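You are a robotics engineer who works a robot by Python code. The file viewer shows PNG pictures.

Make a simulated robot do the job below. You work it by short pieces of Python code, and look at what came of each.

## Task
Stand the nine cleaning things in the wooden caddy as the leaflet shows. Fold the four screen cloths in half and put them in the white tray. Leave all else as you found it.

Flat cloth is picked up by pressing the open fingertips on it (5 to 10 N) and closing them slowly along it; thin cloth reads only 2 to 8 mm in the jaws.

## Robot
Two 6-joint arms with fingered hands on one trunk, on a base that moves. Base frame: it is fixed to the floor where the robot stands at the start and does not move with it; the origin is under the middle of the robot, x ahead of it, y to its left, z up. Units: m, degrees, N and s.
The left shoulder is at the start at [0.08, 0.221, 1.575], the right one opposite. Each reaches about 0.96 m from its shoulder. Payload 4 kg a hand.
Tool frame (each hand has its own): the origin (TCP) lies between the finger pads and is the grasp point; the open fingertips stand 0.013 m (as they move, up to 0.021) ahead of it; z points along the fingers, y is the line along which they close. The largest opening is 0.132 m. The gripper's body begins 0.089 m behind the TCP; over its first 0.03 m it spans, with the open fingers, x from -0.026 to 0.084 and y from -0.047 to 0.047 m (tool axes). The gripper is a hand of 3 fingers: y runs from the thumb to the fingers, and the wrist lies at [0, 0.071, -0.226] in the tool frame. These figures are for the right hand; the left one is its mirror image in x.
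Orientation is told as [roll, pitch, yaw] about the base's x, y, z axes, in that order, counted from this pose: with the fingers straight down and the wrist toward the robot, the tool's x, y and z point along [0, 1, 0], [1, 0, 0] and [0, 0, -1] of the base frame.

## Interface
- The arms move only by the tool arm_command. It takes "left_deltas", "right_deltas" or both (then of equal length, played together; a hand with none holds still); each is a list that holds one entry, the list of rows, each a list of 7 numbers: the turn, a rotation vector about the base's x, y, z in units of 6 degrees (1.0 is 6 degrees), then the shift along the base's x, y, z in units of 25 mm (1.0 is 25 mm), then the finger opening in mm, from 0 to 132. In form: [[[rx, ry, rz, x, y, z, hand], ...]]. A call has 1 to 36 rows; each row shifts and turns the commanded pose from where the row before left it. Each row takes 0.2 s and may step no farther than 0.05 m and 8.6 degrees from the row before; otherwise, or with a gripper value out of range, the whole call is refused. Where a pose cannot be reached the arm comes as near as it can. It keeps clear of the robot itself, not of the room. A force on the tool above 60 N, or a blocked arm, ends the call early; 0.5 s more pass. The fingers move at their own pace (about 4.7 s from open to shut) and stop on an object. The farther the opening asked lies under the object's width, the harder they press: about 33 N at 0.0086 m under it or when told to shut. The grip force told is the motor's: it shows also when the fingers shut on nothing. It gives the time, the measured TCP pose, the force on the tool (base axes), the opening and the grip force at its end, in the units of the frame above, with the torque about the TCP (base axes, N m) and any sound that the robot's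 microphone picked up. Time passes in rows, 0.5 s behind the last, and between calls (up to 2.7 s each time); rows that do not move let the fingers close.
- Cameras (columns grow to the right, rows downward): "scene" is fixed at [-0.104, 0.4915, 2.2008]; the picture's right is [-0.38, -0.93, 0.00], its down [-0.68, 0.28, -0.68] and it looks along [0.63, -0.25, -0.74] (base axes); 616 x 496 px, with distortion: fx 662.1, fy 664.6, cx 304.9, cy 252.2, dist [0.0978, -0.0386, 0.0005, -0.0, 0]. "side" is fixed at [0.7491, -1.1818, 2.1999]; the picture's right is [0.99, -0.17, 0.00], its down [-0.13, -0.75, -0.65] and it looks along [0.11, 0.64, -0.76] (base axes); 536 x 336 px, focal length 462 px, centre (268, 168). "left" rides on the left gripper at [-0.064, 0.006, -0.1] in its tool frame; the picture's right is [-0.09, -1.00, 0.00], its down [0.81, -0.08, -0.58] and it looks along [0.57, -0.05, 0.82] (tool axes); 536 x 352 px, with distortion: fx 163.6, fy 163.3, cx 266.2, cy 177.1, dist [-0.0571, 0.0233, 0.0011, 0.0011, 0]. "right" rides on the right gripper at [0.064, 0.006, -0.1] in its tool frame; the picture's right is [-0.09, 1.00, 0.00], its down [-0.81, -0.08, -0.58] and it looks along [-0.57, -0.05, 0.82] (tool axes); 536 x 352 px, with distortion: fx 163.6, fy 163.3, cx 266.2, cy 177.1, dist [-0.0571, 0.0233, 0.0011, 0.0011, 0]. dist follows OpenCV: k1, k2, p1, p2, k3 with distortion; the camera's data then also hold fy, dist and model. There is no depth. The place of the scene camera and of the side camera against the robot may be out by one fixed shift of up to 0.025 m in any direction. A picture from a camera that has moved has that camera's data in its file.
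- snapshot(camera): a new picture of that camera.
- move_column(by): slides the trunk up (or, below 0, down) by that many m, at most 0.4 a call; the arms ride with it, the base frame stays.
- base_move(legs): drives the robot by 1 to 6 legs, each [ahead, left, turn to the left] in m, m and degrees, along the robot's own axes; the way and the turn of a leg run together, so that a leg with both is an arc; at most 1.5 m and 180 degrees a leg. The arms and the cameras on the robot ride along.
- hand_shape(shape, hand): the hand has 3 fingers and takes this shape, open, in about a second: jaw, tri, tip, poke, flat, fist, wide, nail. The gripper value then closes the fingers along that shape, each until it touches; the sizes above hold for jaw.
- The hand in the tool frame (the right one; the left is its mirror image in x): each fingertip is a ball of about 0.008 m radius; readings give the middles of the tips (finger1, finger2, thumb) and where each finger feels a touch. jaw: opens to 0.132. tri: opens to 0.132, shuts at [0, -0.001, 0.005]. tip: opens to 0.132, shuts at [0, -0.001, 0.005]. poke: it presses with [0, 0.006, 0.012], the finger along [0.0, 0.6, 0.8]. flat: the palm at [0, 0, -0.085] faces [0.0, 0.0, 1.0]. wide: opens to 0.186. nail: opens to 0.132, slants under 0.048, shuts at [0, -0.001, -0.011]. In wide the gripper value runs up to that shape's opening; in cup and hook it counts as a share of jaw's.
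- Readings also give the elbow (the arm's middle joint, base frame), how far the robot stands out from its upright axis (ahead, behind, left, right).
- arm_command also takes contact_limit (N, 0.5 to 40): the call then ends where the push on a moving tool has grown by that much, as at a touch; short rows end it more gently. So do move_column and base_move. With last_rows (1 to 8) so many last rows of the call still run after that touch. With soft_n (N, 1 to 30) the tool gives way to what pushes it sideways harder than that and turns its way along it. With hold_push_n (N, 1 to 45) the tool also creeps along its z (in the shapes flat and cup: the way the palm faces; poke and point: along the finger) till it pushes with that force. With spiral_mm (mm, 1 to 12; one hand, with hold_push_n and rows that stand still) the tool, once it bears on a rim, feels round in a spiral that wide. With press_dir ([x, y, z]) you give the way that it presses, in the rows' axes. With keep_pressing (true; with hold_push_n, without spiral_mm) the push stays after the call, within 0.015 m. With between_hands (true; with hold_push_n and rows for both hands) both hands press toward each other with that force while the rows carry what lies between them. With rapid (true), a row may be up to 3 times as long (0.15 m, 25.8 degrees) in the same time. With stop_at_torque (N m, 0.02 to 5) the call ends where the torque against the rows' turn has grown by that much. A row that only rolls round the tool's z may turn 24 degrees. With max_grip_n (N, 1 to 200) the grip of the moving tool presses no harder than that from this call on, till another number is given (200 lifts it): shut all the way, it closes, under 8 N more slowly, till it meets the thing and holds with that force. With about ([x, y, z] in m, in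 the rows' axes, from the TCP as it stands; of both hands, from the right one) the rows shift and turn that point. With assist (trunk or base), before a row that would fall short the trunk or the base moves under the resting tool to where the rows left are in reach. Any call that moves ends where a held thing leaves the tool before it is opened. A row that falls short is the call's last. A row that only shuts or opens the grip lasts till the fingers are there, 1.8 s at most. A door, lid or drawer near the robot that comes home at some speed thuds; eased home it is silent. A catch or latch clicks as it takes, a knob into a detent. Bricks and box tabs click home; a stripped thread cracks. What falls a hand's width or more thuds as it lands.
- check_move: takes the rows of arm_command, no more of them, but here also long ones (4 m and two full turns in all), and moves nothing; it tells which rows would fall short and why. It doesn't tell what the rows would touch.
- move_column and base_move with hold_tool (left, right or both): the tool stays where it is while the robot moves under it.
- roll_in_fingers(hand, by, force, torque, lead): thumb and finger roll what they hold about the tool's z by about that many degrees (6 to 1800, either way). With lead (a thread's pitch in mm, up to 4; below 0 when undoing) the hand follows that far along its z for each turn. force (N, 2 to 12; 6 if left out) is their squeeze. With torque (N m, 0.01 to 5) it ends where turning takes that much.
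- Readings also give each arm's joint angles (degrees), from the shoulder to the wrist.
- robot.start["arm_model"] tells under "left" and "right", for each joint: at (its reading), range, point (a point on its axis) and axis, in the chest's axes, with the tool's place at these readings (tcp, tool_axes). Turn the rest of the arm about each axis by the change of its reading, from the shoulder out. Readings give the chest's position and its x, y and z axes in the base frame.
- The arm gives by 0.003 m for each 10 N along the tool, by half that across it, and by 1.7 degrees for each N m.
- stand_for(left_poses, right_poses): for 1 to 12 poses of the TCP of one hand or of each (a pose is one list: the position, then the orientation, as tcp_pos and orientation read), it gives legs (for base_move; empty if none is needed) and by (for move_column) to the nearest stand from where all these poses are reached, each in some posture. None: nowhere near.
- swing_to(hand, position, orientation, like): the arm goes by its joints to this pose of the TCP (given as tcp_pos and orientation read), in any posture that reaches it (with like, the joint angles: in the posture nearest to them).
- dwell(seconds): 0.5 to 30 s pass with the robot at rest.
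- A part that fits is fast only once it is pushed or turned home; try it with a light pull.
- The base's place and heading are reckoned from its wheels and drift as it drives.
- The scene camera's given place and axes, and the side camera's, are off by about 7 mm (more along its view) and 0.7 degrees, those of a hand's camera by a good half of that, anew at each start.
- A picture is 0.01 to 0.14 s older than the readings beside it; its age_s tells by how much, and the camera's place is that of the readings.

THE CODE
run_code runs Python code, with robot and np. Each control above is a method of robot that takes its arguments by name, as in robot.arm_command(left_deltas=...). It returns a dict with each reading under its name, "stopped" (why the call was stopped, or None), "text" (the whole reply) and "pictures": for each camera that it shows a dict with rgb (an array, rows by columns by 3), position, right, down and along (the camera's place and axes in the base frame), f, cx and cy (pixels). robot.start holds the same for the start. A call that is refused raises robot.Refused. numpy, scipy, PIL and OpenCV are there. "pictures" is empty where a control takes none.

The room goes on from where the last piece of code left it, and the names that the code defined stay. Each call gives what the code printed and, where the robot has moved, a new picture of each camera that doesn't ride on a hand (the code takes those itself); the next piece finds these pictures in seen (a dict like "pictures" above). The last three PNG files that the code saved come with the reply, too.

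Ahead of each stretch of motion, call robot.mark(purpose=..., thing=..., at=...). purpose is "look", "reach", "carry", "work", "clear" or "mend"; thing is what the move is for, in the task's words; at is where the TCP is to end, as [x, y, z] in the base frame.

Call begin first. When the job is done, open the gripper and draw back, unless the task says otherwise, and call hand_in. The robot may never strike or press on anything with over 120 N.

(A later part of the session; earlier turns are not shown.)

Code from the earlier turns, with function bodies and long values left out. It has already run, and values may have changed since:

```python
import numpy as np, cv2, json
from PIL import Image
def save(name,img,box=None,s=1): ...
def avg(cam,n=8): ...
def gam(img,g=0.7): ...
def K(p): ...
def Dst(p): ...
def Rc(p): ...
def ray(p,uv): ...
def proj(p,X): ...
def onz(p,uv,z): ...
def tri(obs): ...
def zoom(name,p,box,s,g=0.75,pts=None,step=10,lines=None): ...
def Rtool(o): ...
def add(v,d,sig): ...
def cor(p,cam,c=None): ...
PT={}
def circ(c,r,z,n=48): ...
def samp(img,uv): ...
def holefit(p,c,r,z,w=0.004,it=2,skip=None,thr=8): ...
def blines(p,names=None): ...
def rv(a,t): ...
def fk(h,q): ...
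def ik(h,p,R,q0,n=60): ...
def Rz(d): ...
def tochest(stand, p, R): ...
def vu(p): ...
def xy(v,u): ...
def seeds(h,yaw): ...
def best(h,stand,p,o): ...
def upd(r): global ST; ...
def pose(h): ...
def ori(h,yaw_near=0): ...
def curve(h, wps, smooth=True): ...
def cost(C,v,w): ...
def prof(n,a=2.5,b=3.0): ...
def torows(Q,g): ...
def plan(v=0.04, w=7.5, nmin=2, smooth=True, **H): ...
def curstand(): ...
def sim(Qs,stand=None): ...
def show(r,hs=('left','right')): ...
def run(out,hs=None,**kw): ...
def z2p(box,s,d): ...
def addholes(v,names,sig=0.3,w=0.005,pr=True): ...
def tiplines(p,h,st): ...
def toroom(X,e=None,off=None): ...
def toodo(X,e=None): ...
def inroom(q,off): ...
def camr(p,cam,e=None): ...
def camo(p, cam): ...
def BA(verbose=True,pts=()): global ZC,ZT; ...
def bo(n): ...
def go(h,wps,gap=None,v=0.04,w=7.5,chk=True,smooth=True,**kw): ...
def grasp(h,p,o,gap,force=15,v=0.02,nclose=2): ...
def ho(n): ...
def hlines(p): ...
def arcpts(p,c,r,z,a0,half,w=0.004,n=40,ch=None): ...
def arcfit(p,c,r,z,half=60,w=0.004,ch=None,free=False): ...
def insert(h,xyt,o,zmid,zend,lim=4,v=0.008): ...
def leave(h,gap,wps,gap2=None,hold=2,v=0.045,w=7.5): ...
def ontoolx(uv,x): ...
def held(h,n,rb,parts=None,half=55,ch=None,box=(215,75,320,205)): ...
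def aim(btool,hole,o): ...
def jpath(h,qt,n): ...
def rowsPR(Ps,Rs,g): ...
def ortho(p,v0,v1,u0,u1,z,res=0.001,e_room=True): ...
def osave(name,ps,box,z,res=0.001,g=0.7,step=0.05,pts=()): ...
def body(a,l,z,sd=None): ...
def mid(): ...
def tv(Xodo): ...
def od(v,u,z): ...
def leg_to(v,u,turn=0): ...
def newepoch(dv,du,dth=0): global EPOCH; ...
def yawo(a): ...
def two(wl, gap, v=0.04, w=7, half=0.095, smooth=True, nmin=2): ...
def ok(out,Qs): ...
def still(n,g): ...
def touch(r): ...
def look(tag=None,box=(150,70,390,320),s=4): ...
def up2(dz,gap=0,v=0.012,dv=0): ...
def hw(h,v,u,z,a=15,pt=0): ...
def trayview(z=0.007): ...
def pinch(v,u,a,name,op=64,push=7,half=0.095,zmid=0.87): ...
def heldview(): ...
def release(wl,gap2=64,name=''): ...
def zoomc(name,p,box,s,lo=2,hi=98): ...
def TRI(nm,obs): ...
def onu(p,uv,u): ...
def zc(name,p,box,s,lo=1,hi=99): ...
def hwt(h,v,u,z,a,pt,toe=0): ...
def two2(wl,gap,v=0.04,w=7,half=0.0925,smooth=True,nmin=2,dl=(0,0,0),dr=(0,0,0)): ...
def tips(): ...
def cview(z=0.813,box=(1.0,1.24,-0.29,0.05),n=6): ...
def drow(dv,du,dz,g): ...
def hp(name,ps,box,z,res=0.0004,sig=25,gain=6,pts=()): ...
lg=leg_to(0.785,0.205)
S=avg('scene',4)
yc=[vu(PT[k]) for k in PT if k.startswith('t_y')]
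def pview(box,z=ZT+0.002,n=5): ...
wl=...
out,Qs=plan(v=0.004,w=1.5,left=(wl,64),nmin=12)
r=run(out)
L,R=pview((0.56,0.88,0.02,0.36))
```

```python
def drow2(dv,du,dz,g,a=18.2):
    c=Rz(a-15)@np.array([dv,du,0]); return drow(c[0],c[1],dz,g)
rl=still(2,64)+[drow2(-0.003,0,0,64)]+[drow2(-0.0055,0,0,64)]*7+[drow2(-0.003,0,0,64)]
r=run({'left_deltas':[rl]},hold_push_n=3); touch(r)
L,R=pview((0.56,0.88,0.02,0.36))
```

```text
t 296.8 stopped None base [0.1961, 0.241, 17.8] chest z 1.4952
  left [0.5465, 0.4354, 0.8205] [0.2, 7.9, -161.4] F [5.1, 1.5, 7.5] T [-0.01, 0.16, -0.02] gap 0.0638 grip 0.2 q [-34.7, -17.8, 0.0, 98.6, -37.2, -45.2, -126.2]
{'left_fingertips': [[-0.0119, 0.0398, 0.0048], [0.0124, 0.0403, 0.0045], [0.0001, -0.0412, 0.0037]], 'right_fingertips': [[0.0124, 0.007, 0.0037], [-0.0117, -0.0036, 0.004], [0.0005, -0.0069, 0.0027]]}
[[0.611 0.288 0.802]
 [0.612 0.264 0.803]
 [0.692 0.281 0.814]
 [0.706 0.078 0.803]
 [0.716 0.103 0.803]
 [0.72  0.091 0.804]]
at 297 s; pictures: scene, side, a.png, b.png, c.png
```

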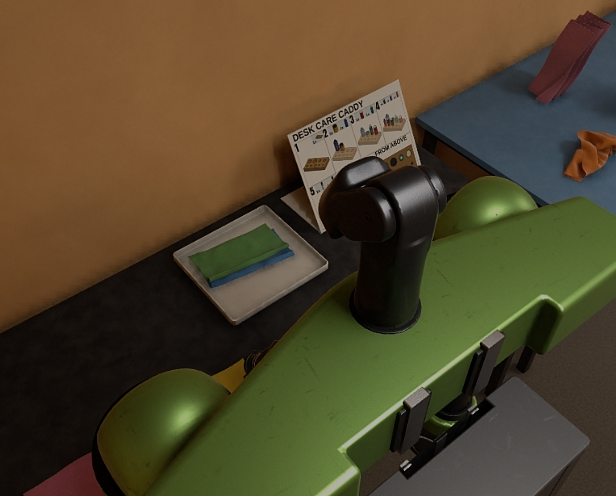

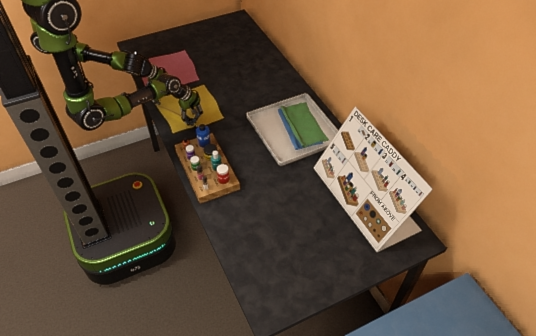

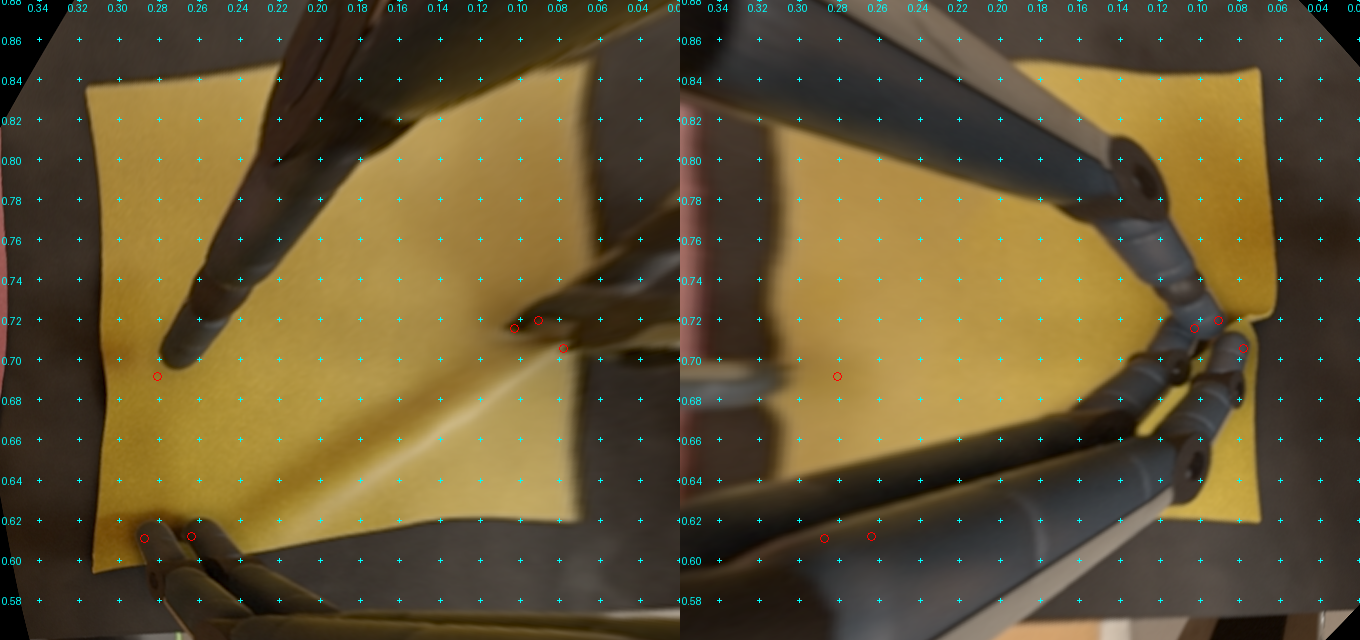

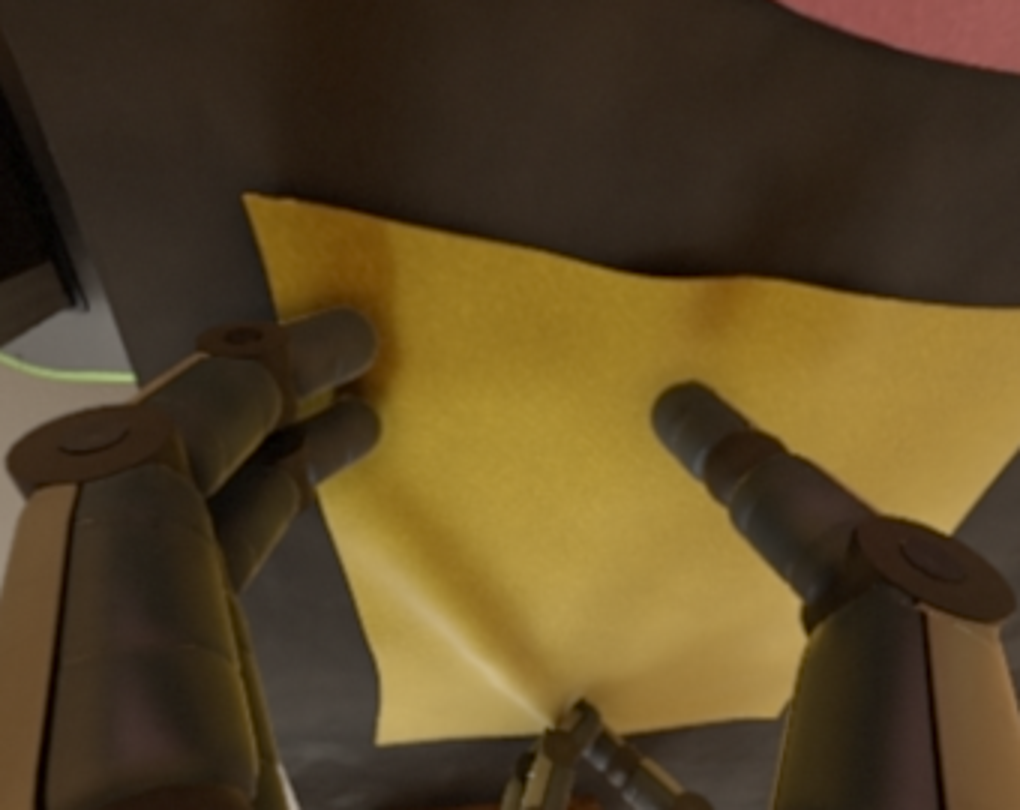

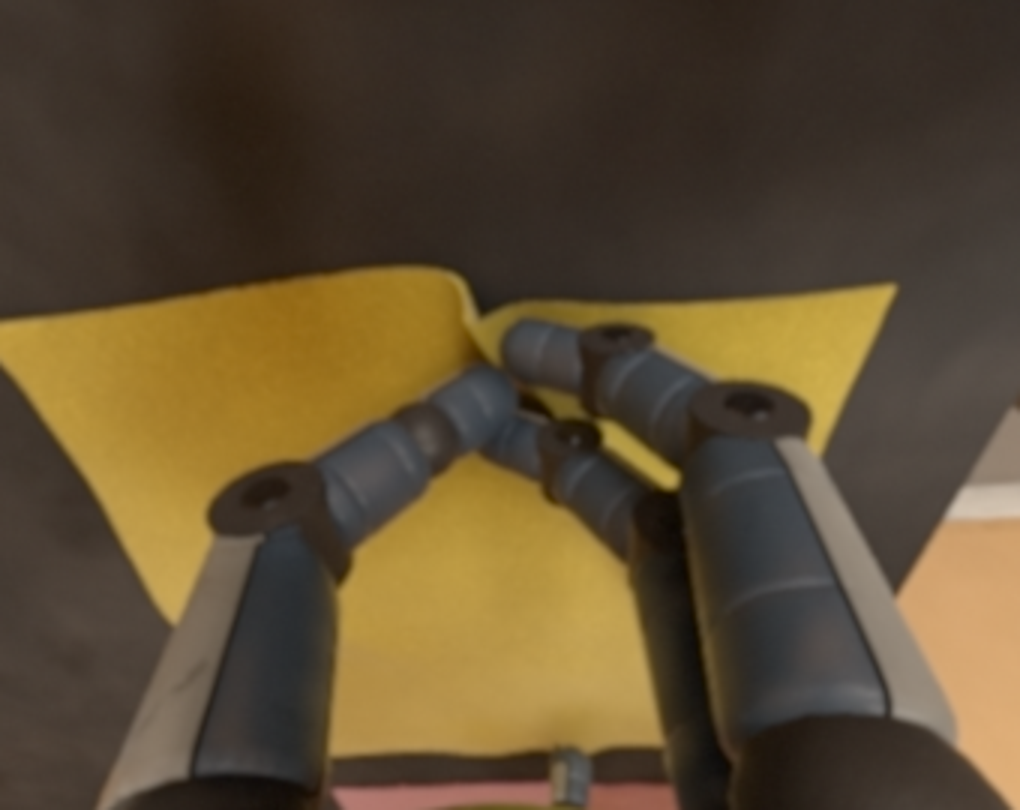

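```python
wl=[hwt('left',0.654,0.279,0.830,18,7,0),hwt('left',0.69,0.279,0.836,17.5,2,0),hwt('left',0.719,0.280,0.826,17,-2,0)]
wr=[hwt('right',0.713,0.091,0.822,18,-1,0),hwt('right',0.722,0.092,0.834,17.5,-1.5,0),hwt('right',0.730,0.093,0.830,17,-2,0)]
out,Qs=plan(v=0.009,w=2,left=(wl,48),right=(wr,44),nmin=10); sim(Qs); ok(out,Qs)
for k in range(2): out['right_deltas'][0][k][6]=0.
out['left_deltas'][0][0][6]=64.
robot.mark(purpose='mend',thing='yellow screen cloth',at=[*map(float,od(0.725,0.186,0.815))])
r=run(out); touch(r)
L,R=pview((0.56,0.88,0.02,0.36))
```

```text
left rows 12 min margin 23 at 12 max err 0.0001 elbow z 1.12 q end [ -25.   -4.   89.  -19.  -52. -149.]
right rows 12 min margin 17 at 8 max err 0.0000 elbow z 1.12 q end [ -19.   -6.   92.  -15.  -51. -155.]
t 299.7 stopped None base [0.1961, 0.241, 17.8] chest z 1.4951
  left [0.6095, 0.4556, 0.823] [0.0, -1.8, -162.6] F [-0.3, -0.1, -0.4] T [0.01, -0.08, -0.01] gap 0.0475 grip 0.1 q [-24.7, -5.1, 0.0, 90.2, -19.1, -51.0, -148.2]
  right [0.6721, 0.277, 0.8284] [-0.2, -2.0, -162.5] F [-0.1, -6.5, 1.6] T [0.95, 0.0, 0.23] gap 0.0449 grip 0.0 q [-18.9, -6.4, 0.0, 92.5, -15.1, -50.5, -154.7]
{'left_fingertips': [[-0.0122, 0.0317, 0.0052], [0.0117, 0.0316, 0.0048], [-0.0007, -0.0331, 0.0046]], 'right_fingertips': [[0.0118, 0.0298, 0.0044], [-0.0119, 0.0295, 0.0045], [-0.0003, -0.0304, 0.0039]]}
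[[0.684 0.293 0.811]
 [0.685 0.269 0.811]
 [0.749 0.283 0.809]
 [0.7   0.08  0.817]
 [0.699 0.103 0.817]
 [0.759 0.094 0.815]]
at 300 s; pictures: scene, side, a.png, b.png, c.png
```

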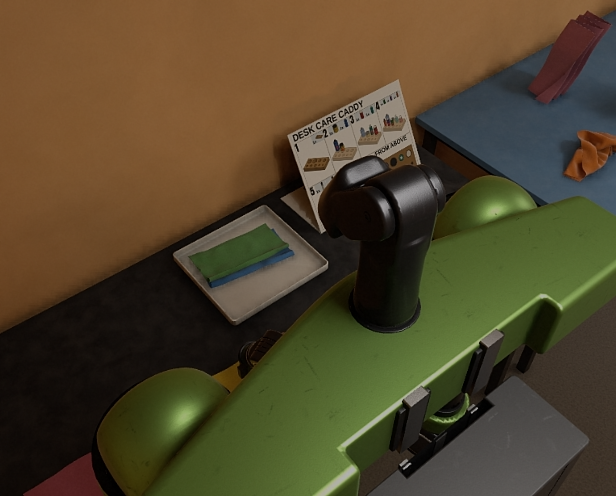

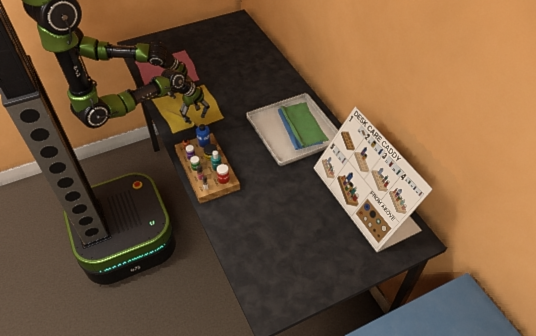

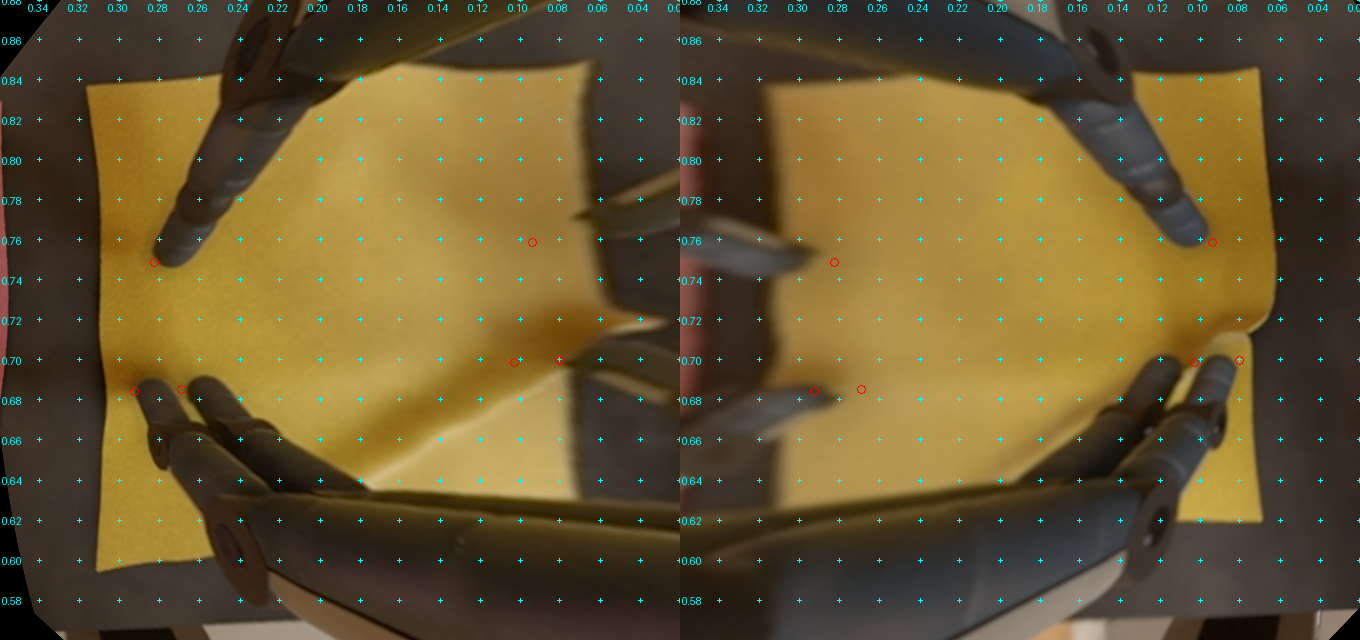

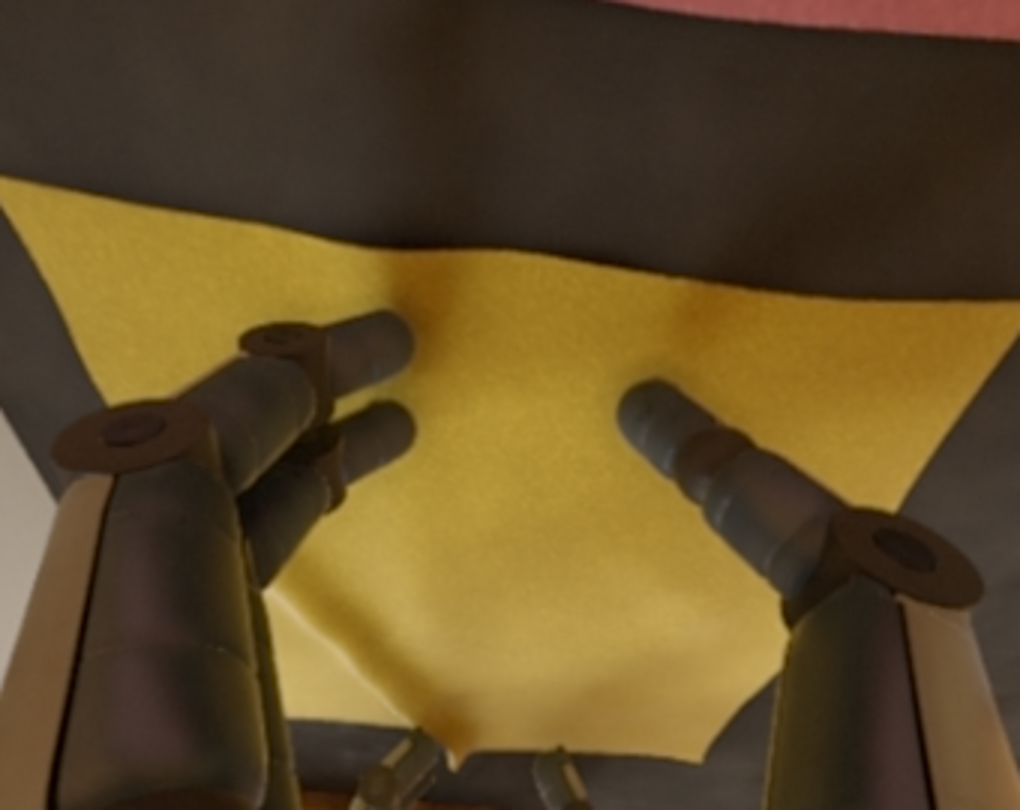

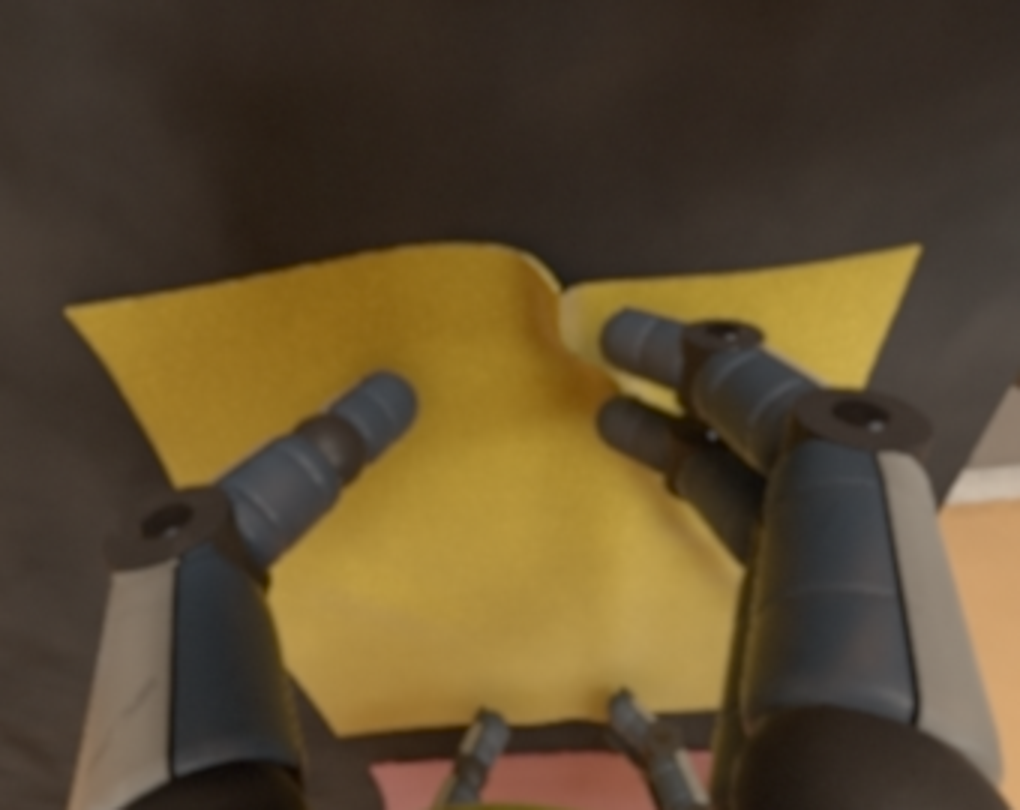

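```python
w1=[hwt('right',0.70,0.093,0.836,17,4,0),hwt('right',0.672,0.093,0.828,17,8,0),hwt('right',0.668,0.093,0.8186,17,8,0)]
o1,Q1=plan(v=0.012,w=3,right=(w1,44)); sim(Q1); ok(o1,Q1)
rows=o1['right_deltas'][0]+[drow2(-0.003,0,0,44,17)]+[drow2(-0.0055,-0.0008,0,44,17)]*3+[drow2(-0.003,0,0,44,17)]
r=run({'right_deltas':[rows]}); touch(r)
L,R=pview((0.56,0.88,0.02,0.36))
```

```text
right rows 9 min margin 17 at 0 max err 0.0001 elbow z 1.12 q end [ -27.  -18.   99.  -32.  -40. -136.]
t 303.1 stopped None base [0.1961, 0.241, 17.8] chest z 1.4951
  right [0.5923, 0.2523, 0.8191] [0.1, 7.8, -162.6] F [3.0, -6.5, 3.4] T [1.0, 0.26, 0.42] gap 0.0437 grip 0.0 q [-29.6, -21.9, 0.0, 101.4, -34.5, -41.2, -131.5]
{'left_fingertips': [[-0.0122, 0.0317, 0.0052], [0.0117, 0.0316, 0.0048], [-0.0007, -0.0331, 0.0046]], 'right_fingertips': [[0.0118, 0.0278, 0.005], [-0.0121, 0.0292, 0.0051], [-0.0003, -0.0304, 0.0039]]}
[[0.684 0.292 0.811]
 [0.685 0.269 0.811]
 [0.749 0.283 0.809]
 [0.619 0.077 0.802]
 [0.617 0.101 0.802]
 [0.676 0.091 0.811]]
at 303 s; pictures: scene, side, a.png, b.png, c.png
```

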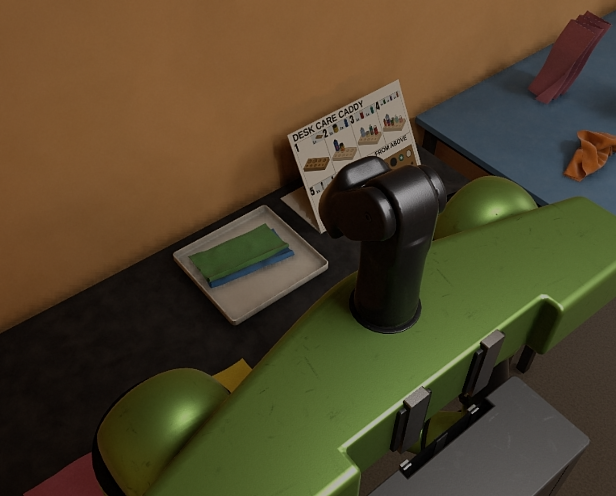

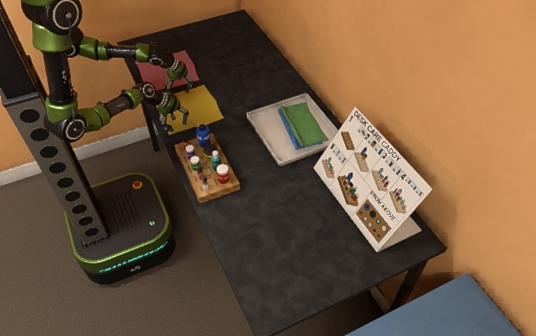

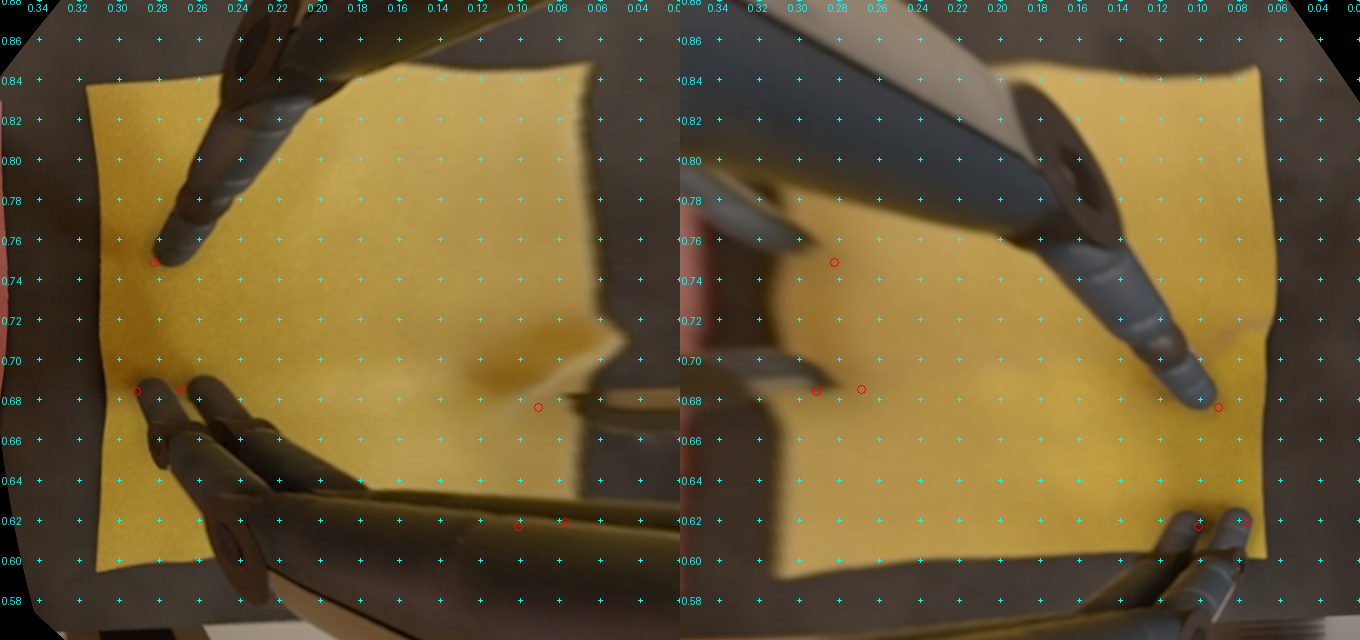

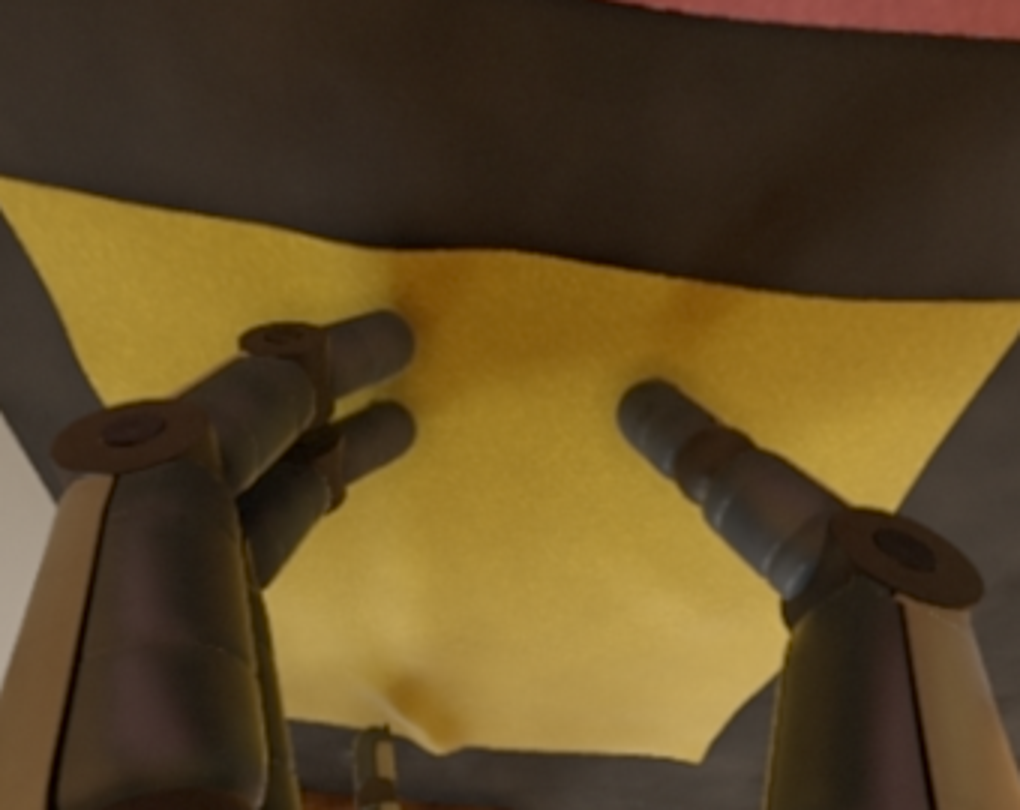

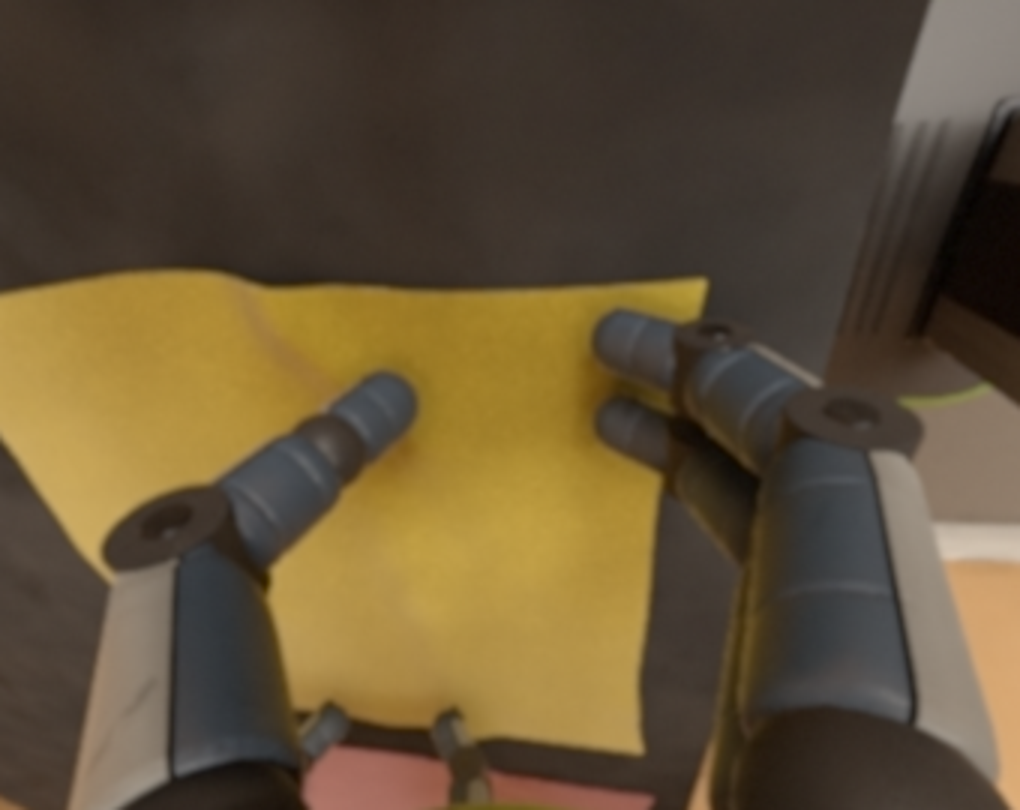

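```python
wl=[hwt('left',0.720,0.280,0.8215,17,-2,0),hwt('left',0.7205,0.280,0.8165,17,-2,0)]
wr=[hwt('right',0.650,0.0905,0.828,17,7,0),hwt('right',0.69,0.092,0.838,17,2,0),hwt('right',0.720,0.093,0.828,17,-2,0),hwt('right',0.7225,0.093,0.8165,17,-2,0)]
out,Qs=plan(v=0.012,w=3,left=(wl,48),right=(wr,48)); sim(Qs); ok(out,Qs)
for h in('left','right'): out[h+'_deltas'][0]+=still(2,48)
r0=run(out); touch(r0)
def wrench(r,h): return np.array(r[h+'_mean force'] if h+'_mean force' in r else r[h+'_force']),np.array(r[h+'_torque'])
print([k for k in r0 if 'left' in k])
r=run({'left_deltas':[still(5,48)],'right_deltas':[still(5,48)]},hold_push_n=7); touch(r); print(tips())
```

```text
left rows 11 min margin 24 at 2 max err 0.0000 elbow z 1.12 q end [ -24.   -3.   87.  -19.  -50. -148.]
right rows 11 min margin 18 at 9 max err 0.0001 elbow z 1.12 q end [ -19.   -6.   90.  -16.  -49. -154.]
t 306.0 stopped None base [0.1961, 0.241, 17.8] chest z 1.4951
  left [0.614, 0.4549, 0.8167] [-0.3, -2.2, -162.6] F [0.3, 0.1, 0.0] T [-0.02, 0.03, -0.01] gap 0.0475 grip 0.1 q [-24.8, -3.8, 0.0, 87.9, -19.4, -50.5, -147.8]
  right [0.6655, 0.2754, 0.8157] [0.2, -1.9, -162.7] F [-0.6, -6.5, 2.3] T [0.99, -0.05, 0.23] gap 0.0485 grip 0.1 q [-19.7, -6.9, 0.0, 90.8, -16.7, -48.7, -152.8]
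{'left_mean force': [0.02, -0.05, 0.04], 'left_fingertips': [[-0.0122, 0.0317, 0.0052], [0.0117, 0.0316, 0.0048], [-0.0007, -0.0331, 0.0046]], 'right_mean force': [-0.27, -6.47, 2.05], 'right_fingertips': [[0.0122, 0.0326, 0.0056], [-0.0119, 0.0315, 0.005], [0.0003, -0.0334, 0.0045]]}
['left_tcp_pos', 'left_orientation', 'left_contact_force', 'left_mean force', 'left_torque', 'left_finger_gap', 'left_gripper_force', 'left_shape', 'left_fingertips', 'left_joint angles', 'left_elbow', "left joints allow a turn about the tool's z of", 'trunk travel left (down, up)']
t 307.5 stopped None base [0.1961, 0.241, 17.8] chest z 1.4951
  left [0.6139, 0.4547, 0.8156] [-0.2, -1.6, -162.5] F [-1.3, 0.1, 6.8] T [0.06, -0.22, 0.01] gap 0.0473 grip 0.0 q [-24.9, -4.0, 0.0, 87.7, -19.9, -49.7, -147.3]
  right [0.6652, 0.2754, 0.8155] [0.2, -1.5, -162.7] F [0.3, -6.9, 5.1] T [1.04, -0.05, 0.24] gap 0.0478 grip 0.2 q [-19.7, -7.0, 0.0, 90.7, -17.0, -48.3, -152.5]
{'left_mean force': [-0.55, 0.41, 5.99], 'left_fingertips': [[-0.0122, 0.0317, 0.0052], [0.0117, 0.0316, 0.0048], [0.0004, -0.032, 0.0043]], 'right_mean force': [0.07, -6.87, 5.68], 'right_fingertips': [[0.0122, 0.0326, 0.0056], [-0.0119, 0.0315, 0.005], [0.0003, -0.0334, 0.0045]]}
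[[0.688 0.29  0.803]
 [0.689 0.267 0.804]
 [0.752 0.28  0.802]
 [0.69  0.08  0.803]
 [0.69  0.104 0.803]
 [0.755 0.094 0.802]]
at 308 s; pictures: scene, side
```

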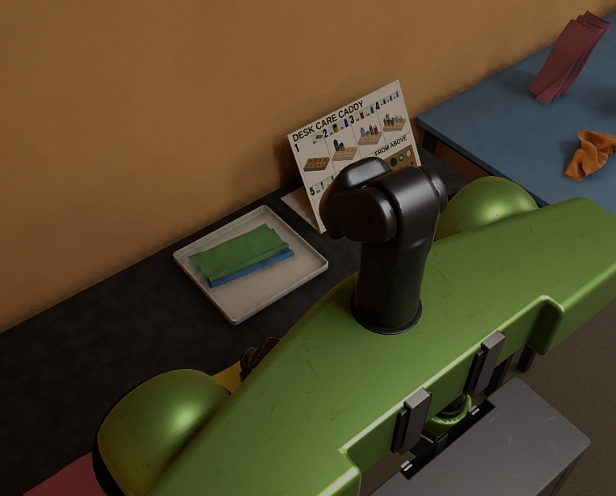

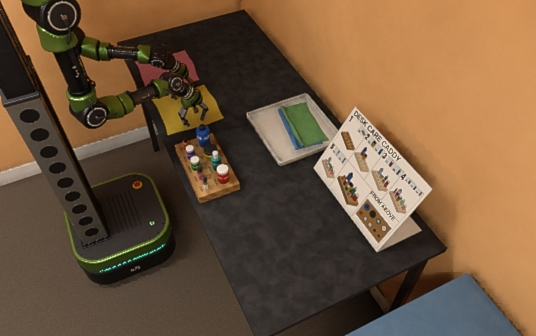

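```python
robot.mark(purpose='work',thing='yellow screen cloth',at=[*map(float,od(0.698,0.186,0.815))])
rows=still(2,48)+[drow2(-0.0029,0,0,0,17)]*8+still(3,0)
r=run({'left_deltas':[rows],'right_deltas':[rows]},hold_push_n=8); touch(r)
L,R=pview((0.56,0.88,0.02,0.36))
```

```text
t 310.8 stopped None base [0.1961, 0.241, 17.8] chest z 1.4952
  left [0.5913, 0.4478, 0.8138] [-0.2, -1.9, -162.6] F [-0.4, 0.0, 5.5] T [-0.04, -0.15, -0.02] gap 0.012 grip 21.5 q [-26.5, -7.0, 0.0, 90.5, -20.8, -50.3, -145.4]
  right [0.6427, 0.2681, 0.8139] [0.2, -1.7, -162.6] F [-0.8, -6.9, 7.0] T [1.03, -0.07, 0.25] gap 0.0106 grip 24.8 q [-21.1, -10.1, 0.0, 93.4, -18.0, -48.4, -150.7]
{'left_mean force': [1.15, 0.23, 6.55], 'left_fingertips': [[-0.012, -0.0069, 0.0014], [0.0124, -0.0083, 0.0015], [-0.0002, -0.0255, 0.0023]], 'right_mean force': [0.31, -6.18, 6.08], 'right_fingertips': [[0.0115, -0.0114, -0.0013], [-0.0113, -0.0107, -0.0008], [0.0002, -0.02, 0.0]]}
[[0.703 0.291 0.804]
 [0.705 0.267 0.804]
 [0.722 0.28  0.803]
 [0.71  0.081 0.807]
 [0.709 0.104 0.806]
 [0.719 0.092 0.805]]
at 311 s; pictures: scene, side, a.png, b.png, c.png
```

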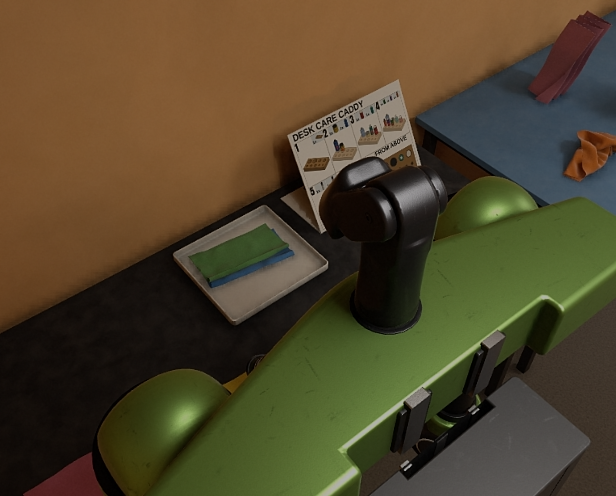

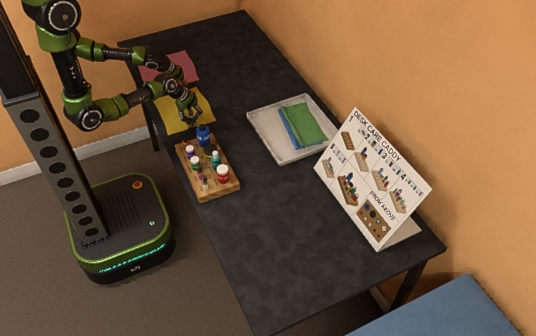

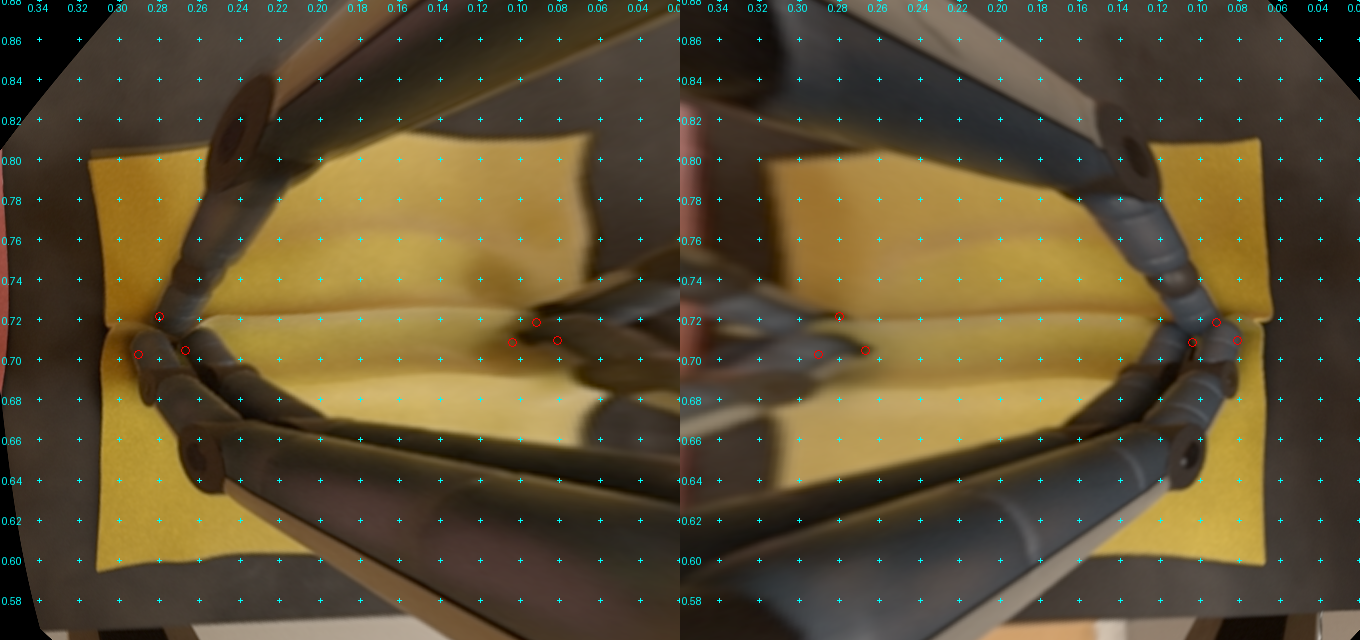

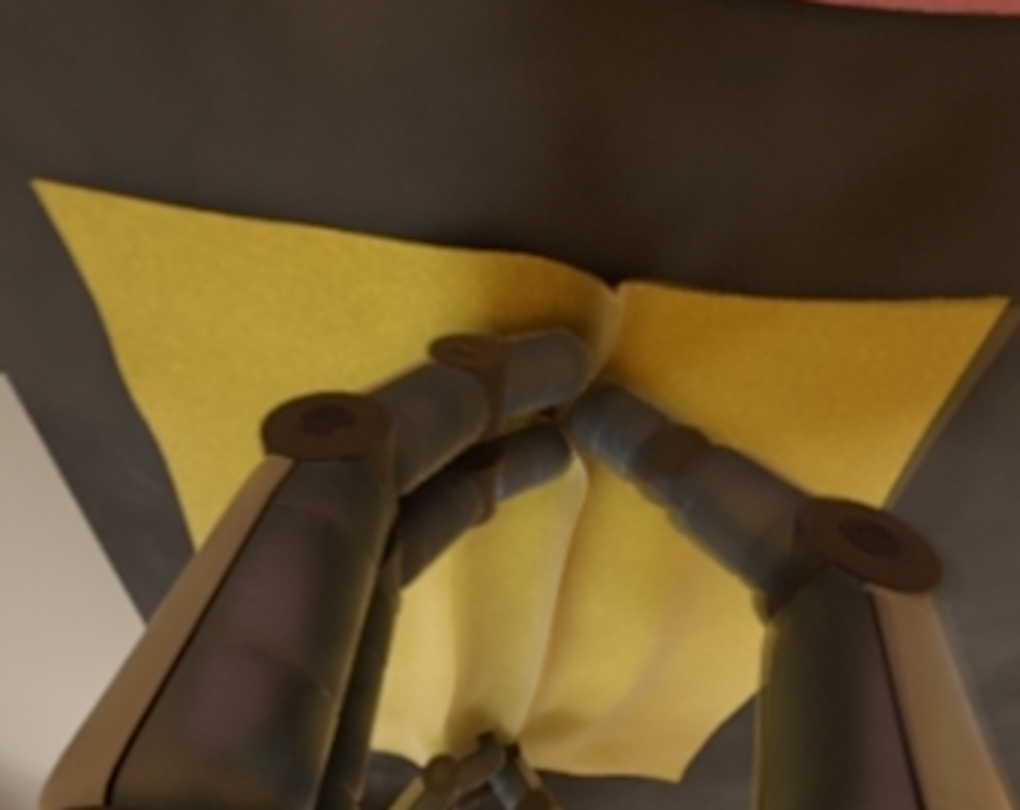

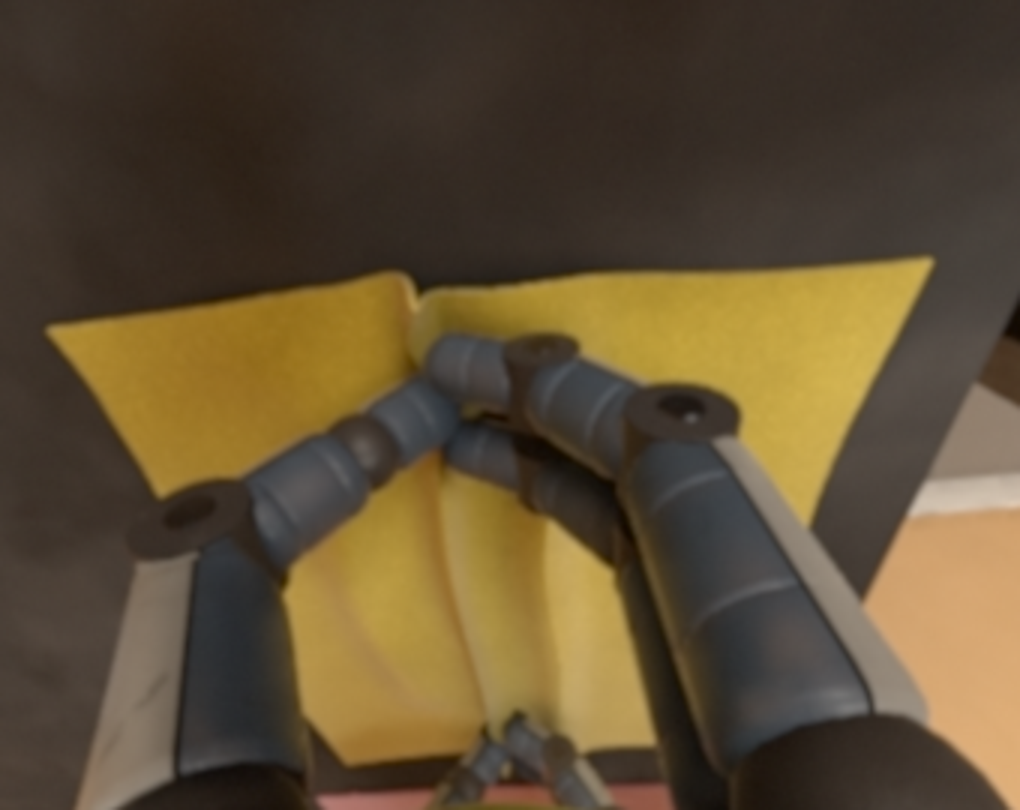

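```python
s=robot.snapshot(camera='left'); print({k:v for k,v in s.items() if 'tips' in k or 'gap' in k or 'gripper' in k})
L=avg('left',10); R=avg('right',10)
def side2(name,L,R,bl,br,s,g=.7):
    a=cv2.resize(L['f32'][bl[1]:bl[3],bl[0]:bl[2]].astype(np.float32),None,fx=s,fy=s,interpolation=cv2.INTER_CUBIC)
    b=cv2.resize(R['f32'][br[1]:br[3],br[0]:br[2]].astype(np.float32),None,fx=s,fy=s,interpolation=cv2.INTER_CUBIC)
    Image.fromarray(gam(np.clip(np.hstack([a,b]),0,255),g)).save(name)
side2('a.png',L,R,(250,105,330,205),(206,105,286,205),10)
side2('b.png',L,R,(230,250,310,310),(226,250,306,310),10)
osave('c.png',[camr(L,'left'),camr(R,'right')],(0.56,0.88,0.02,0.36),ZT+0.002,res=0.0005,g=0.7,step=0.02)
```

```text
{}
at 311 s; pictures: a.png, b.png, c.png
```

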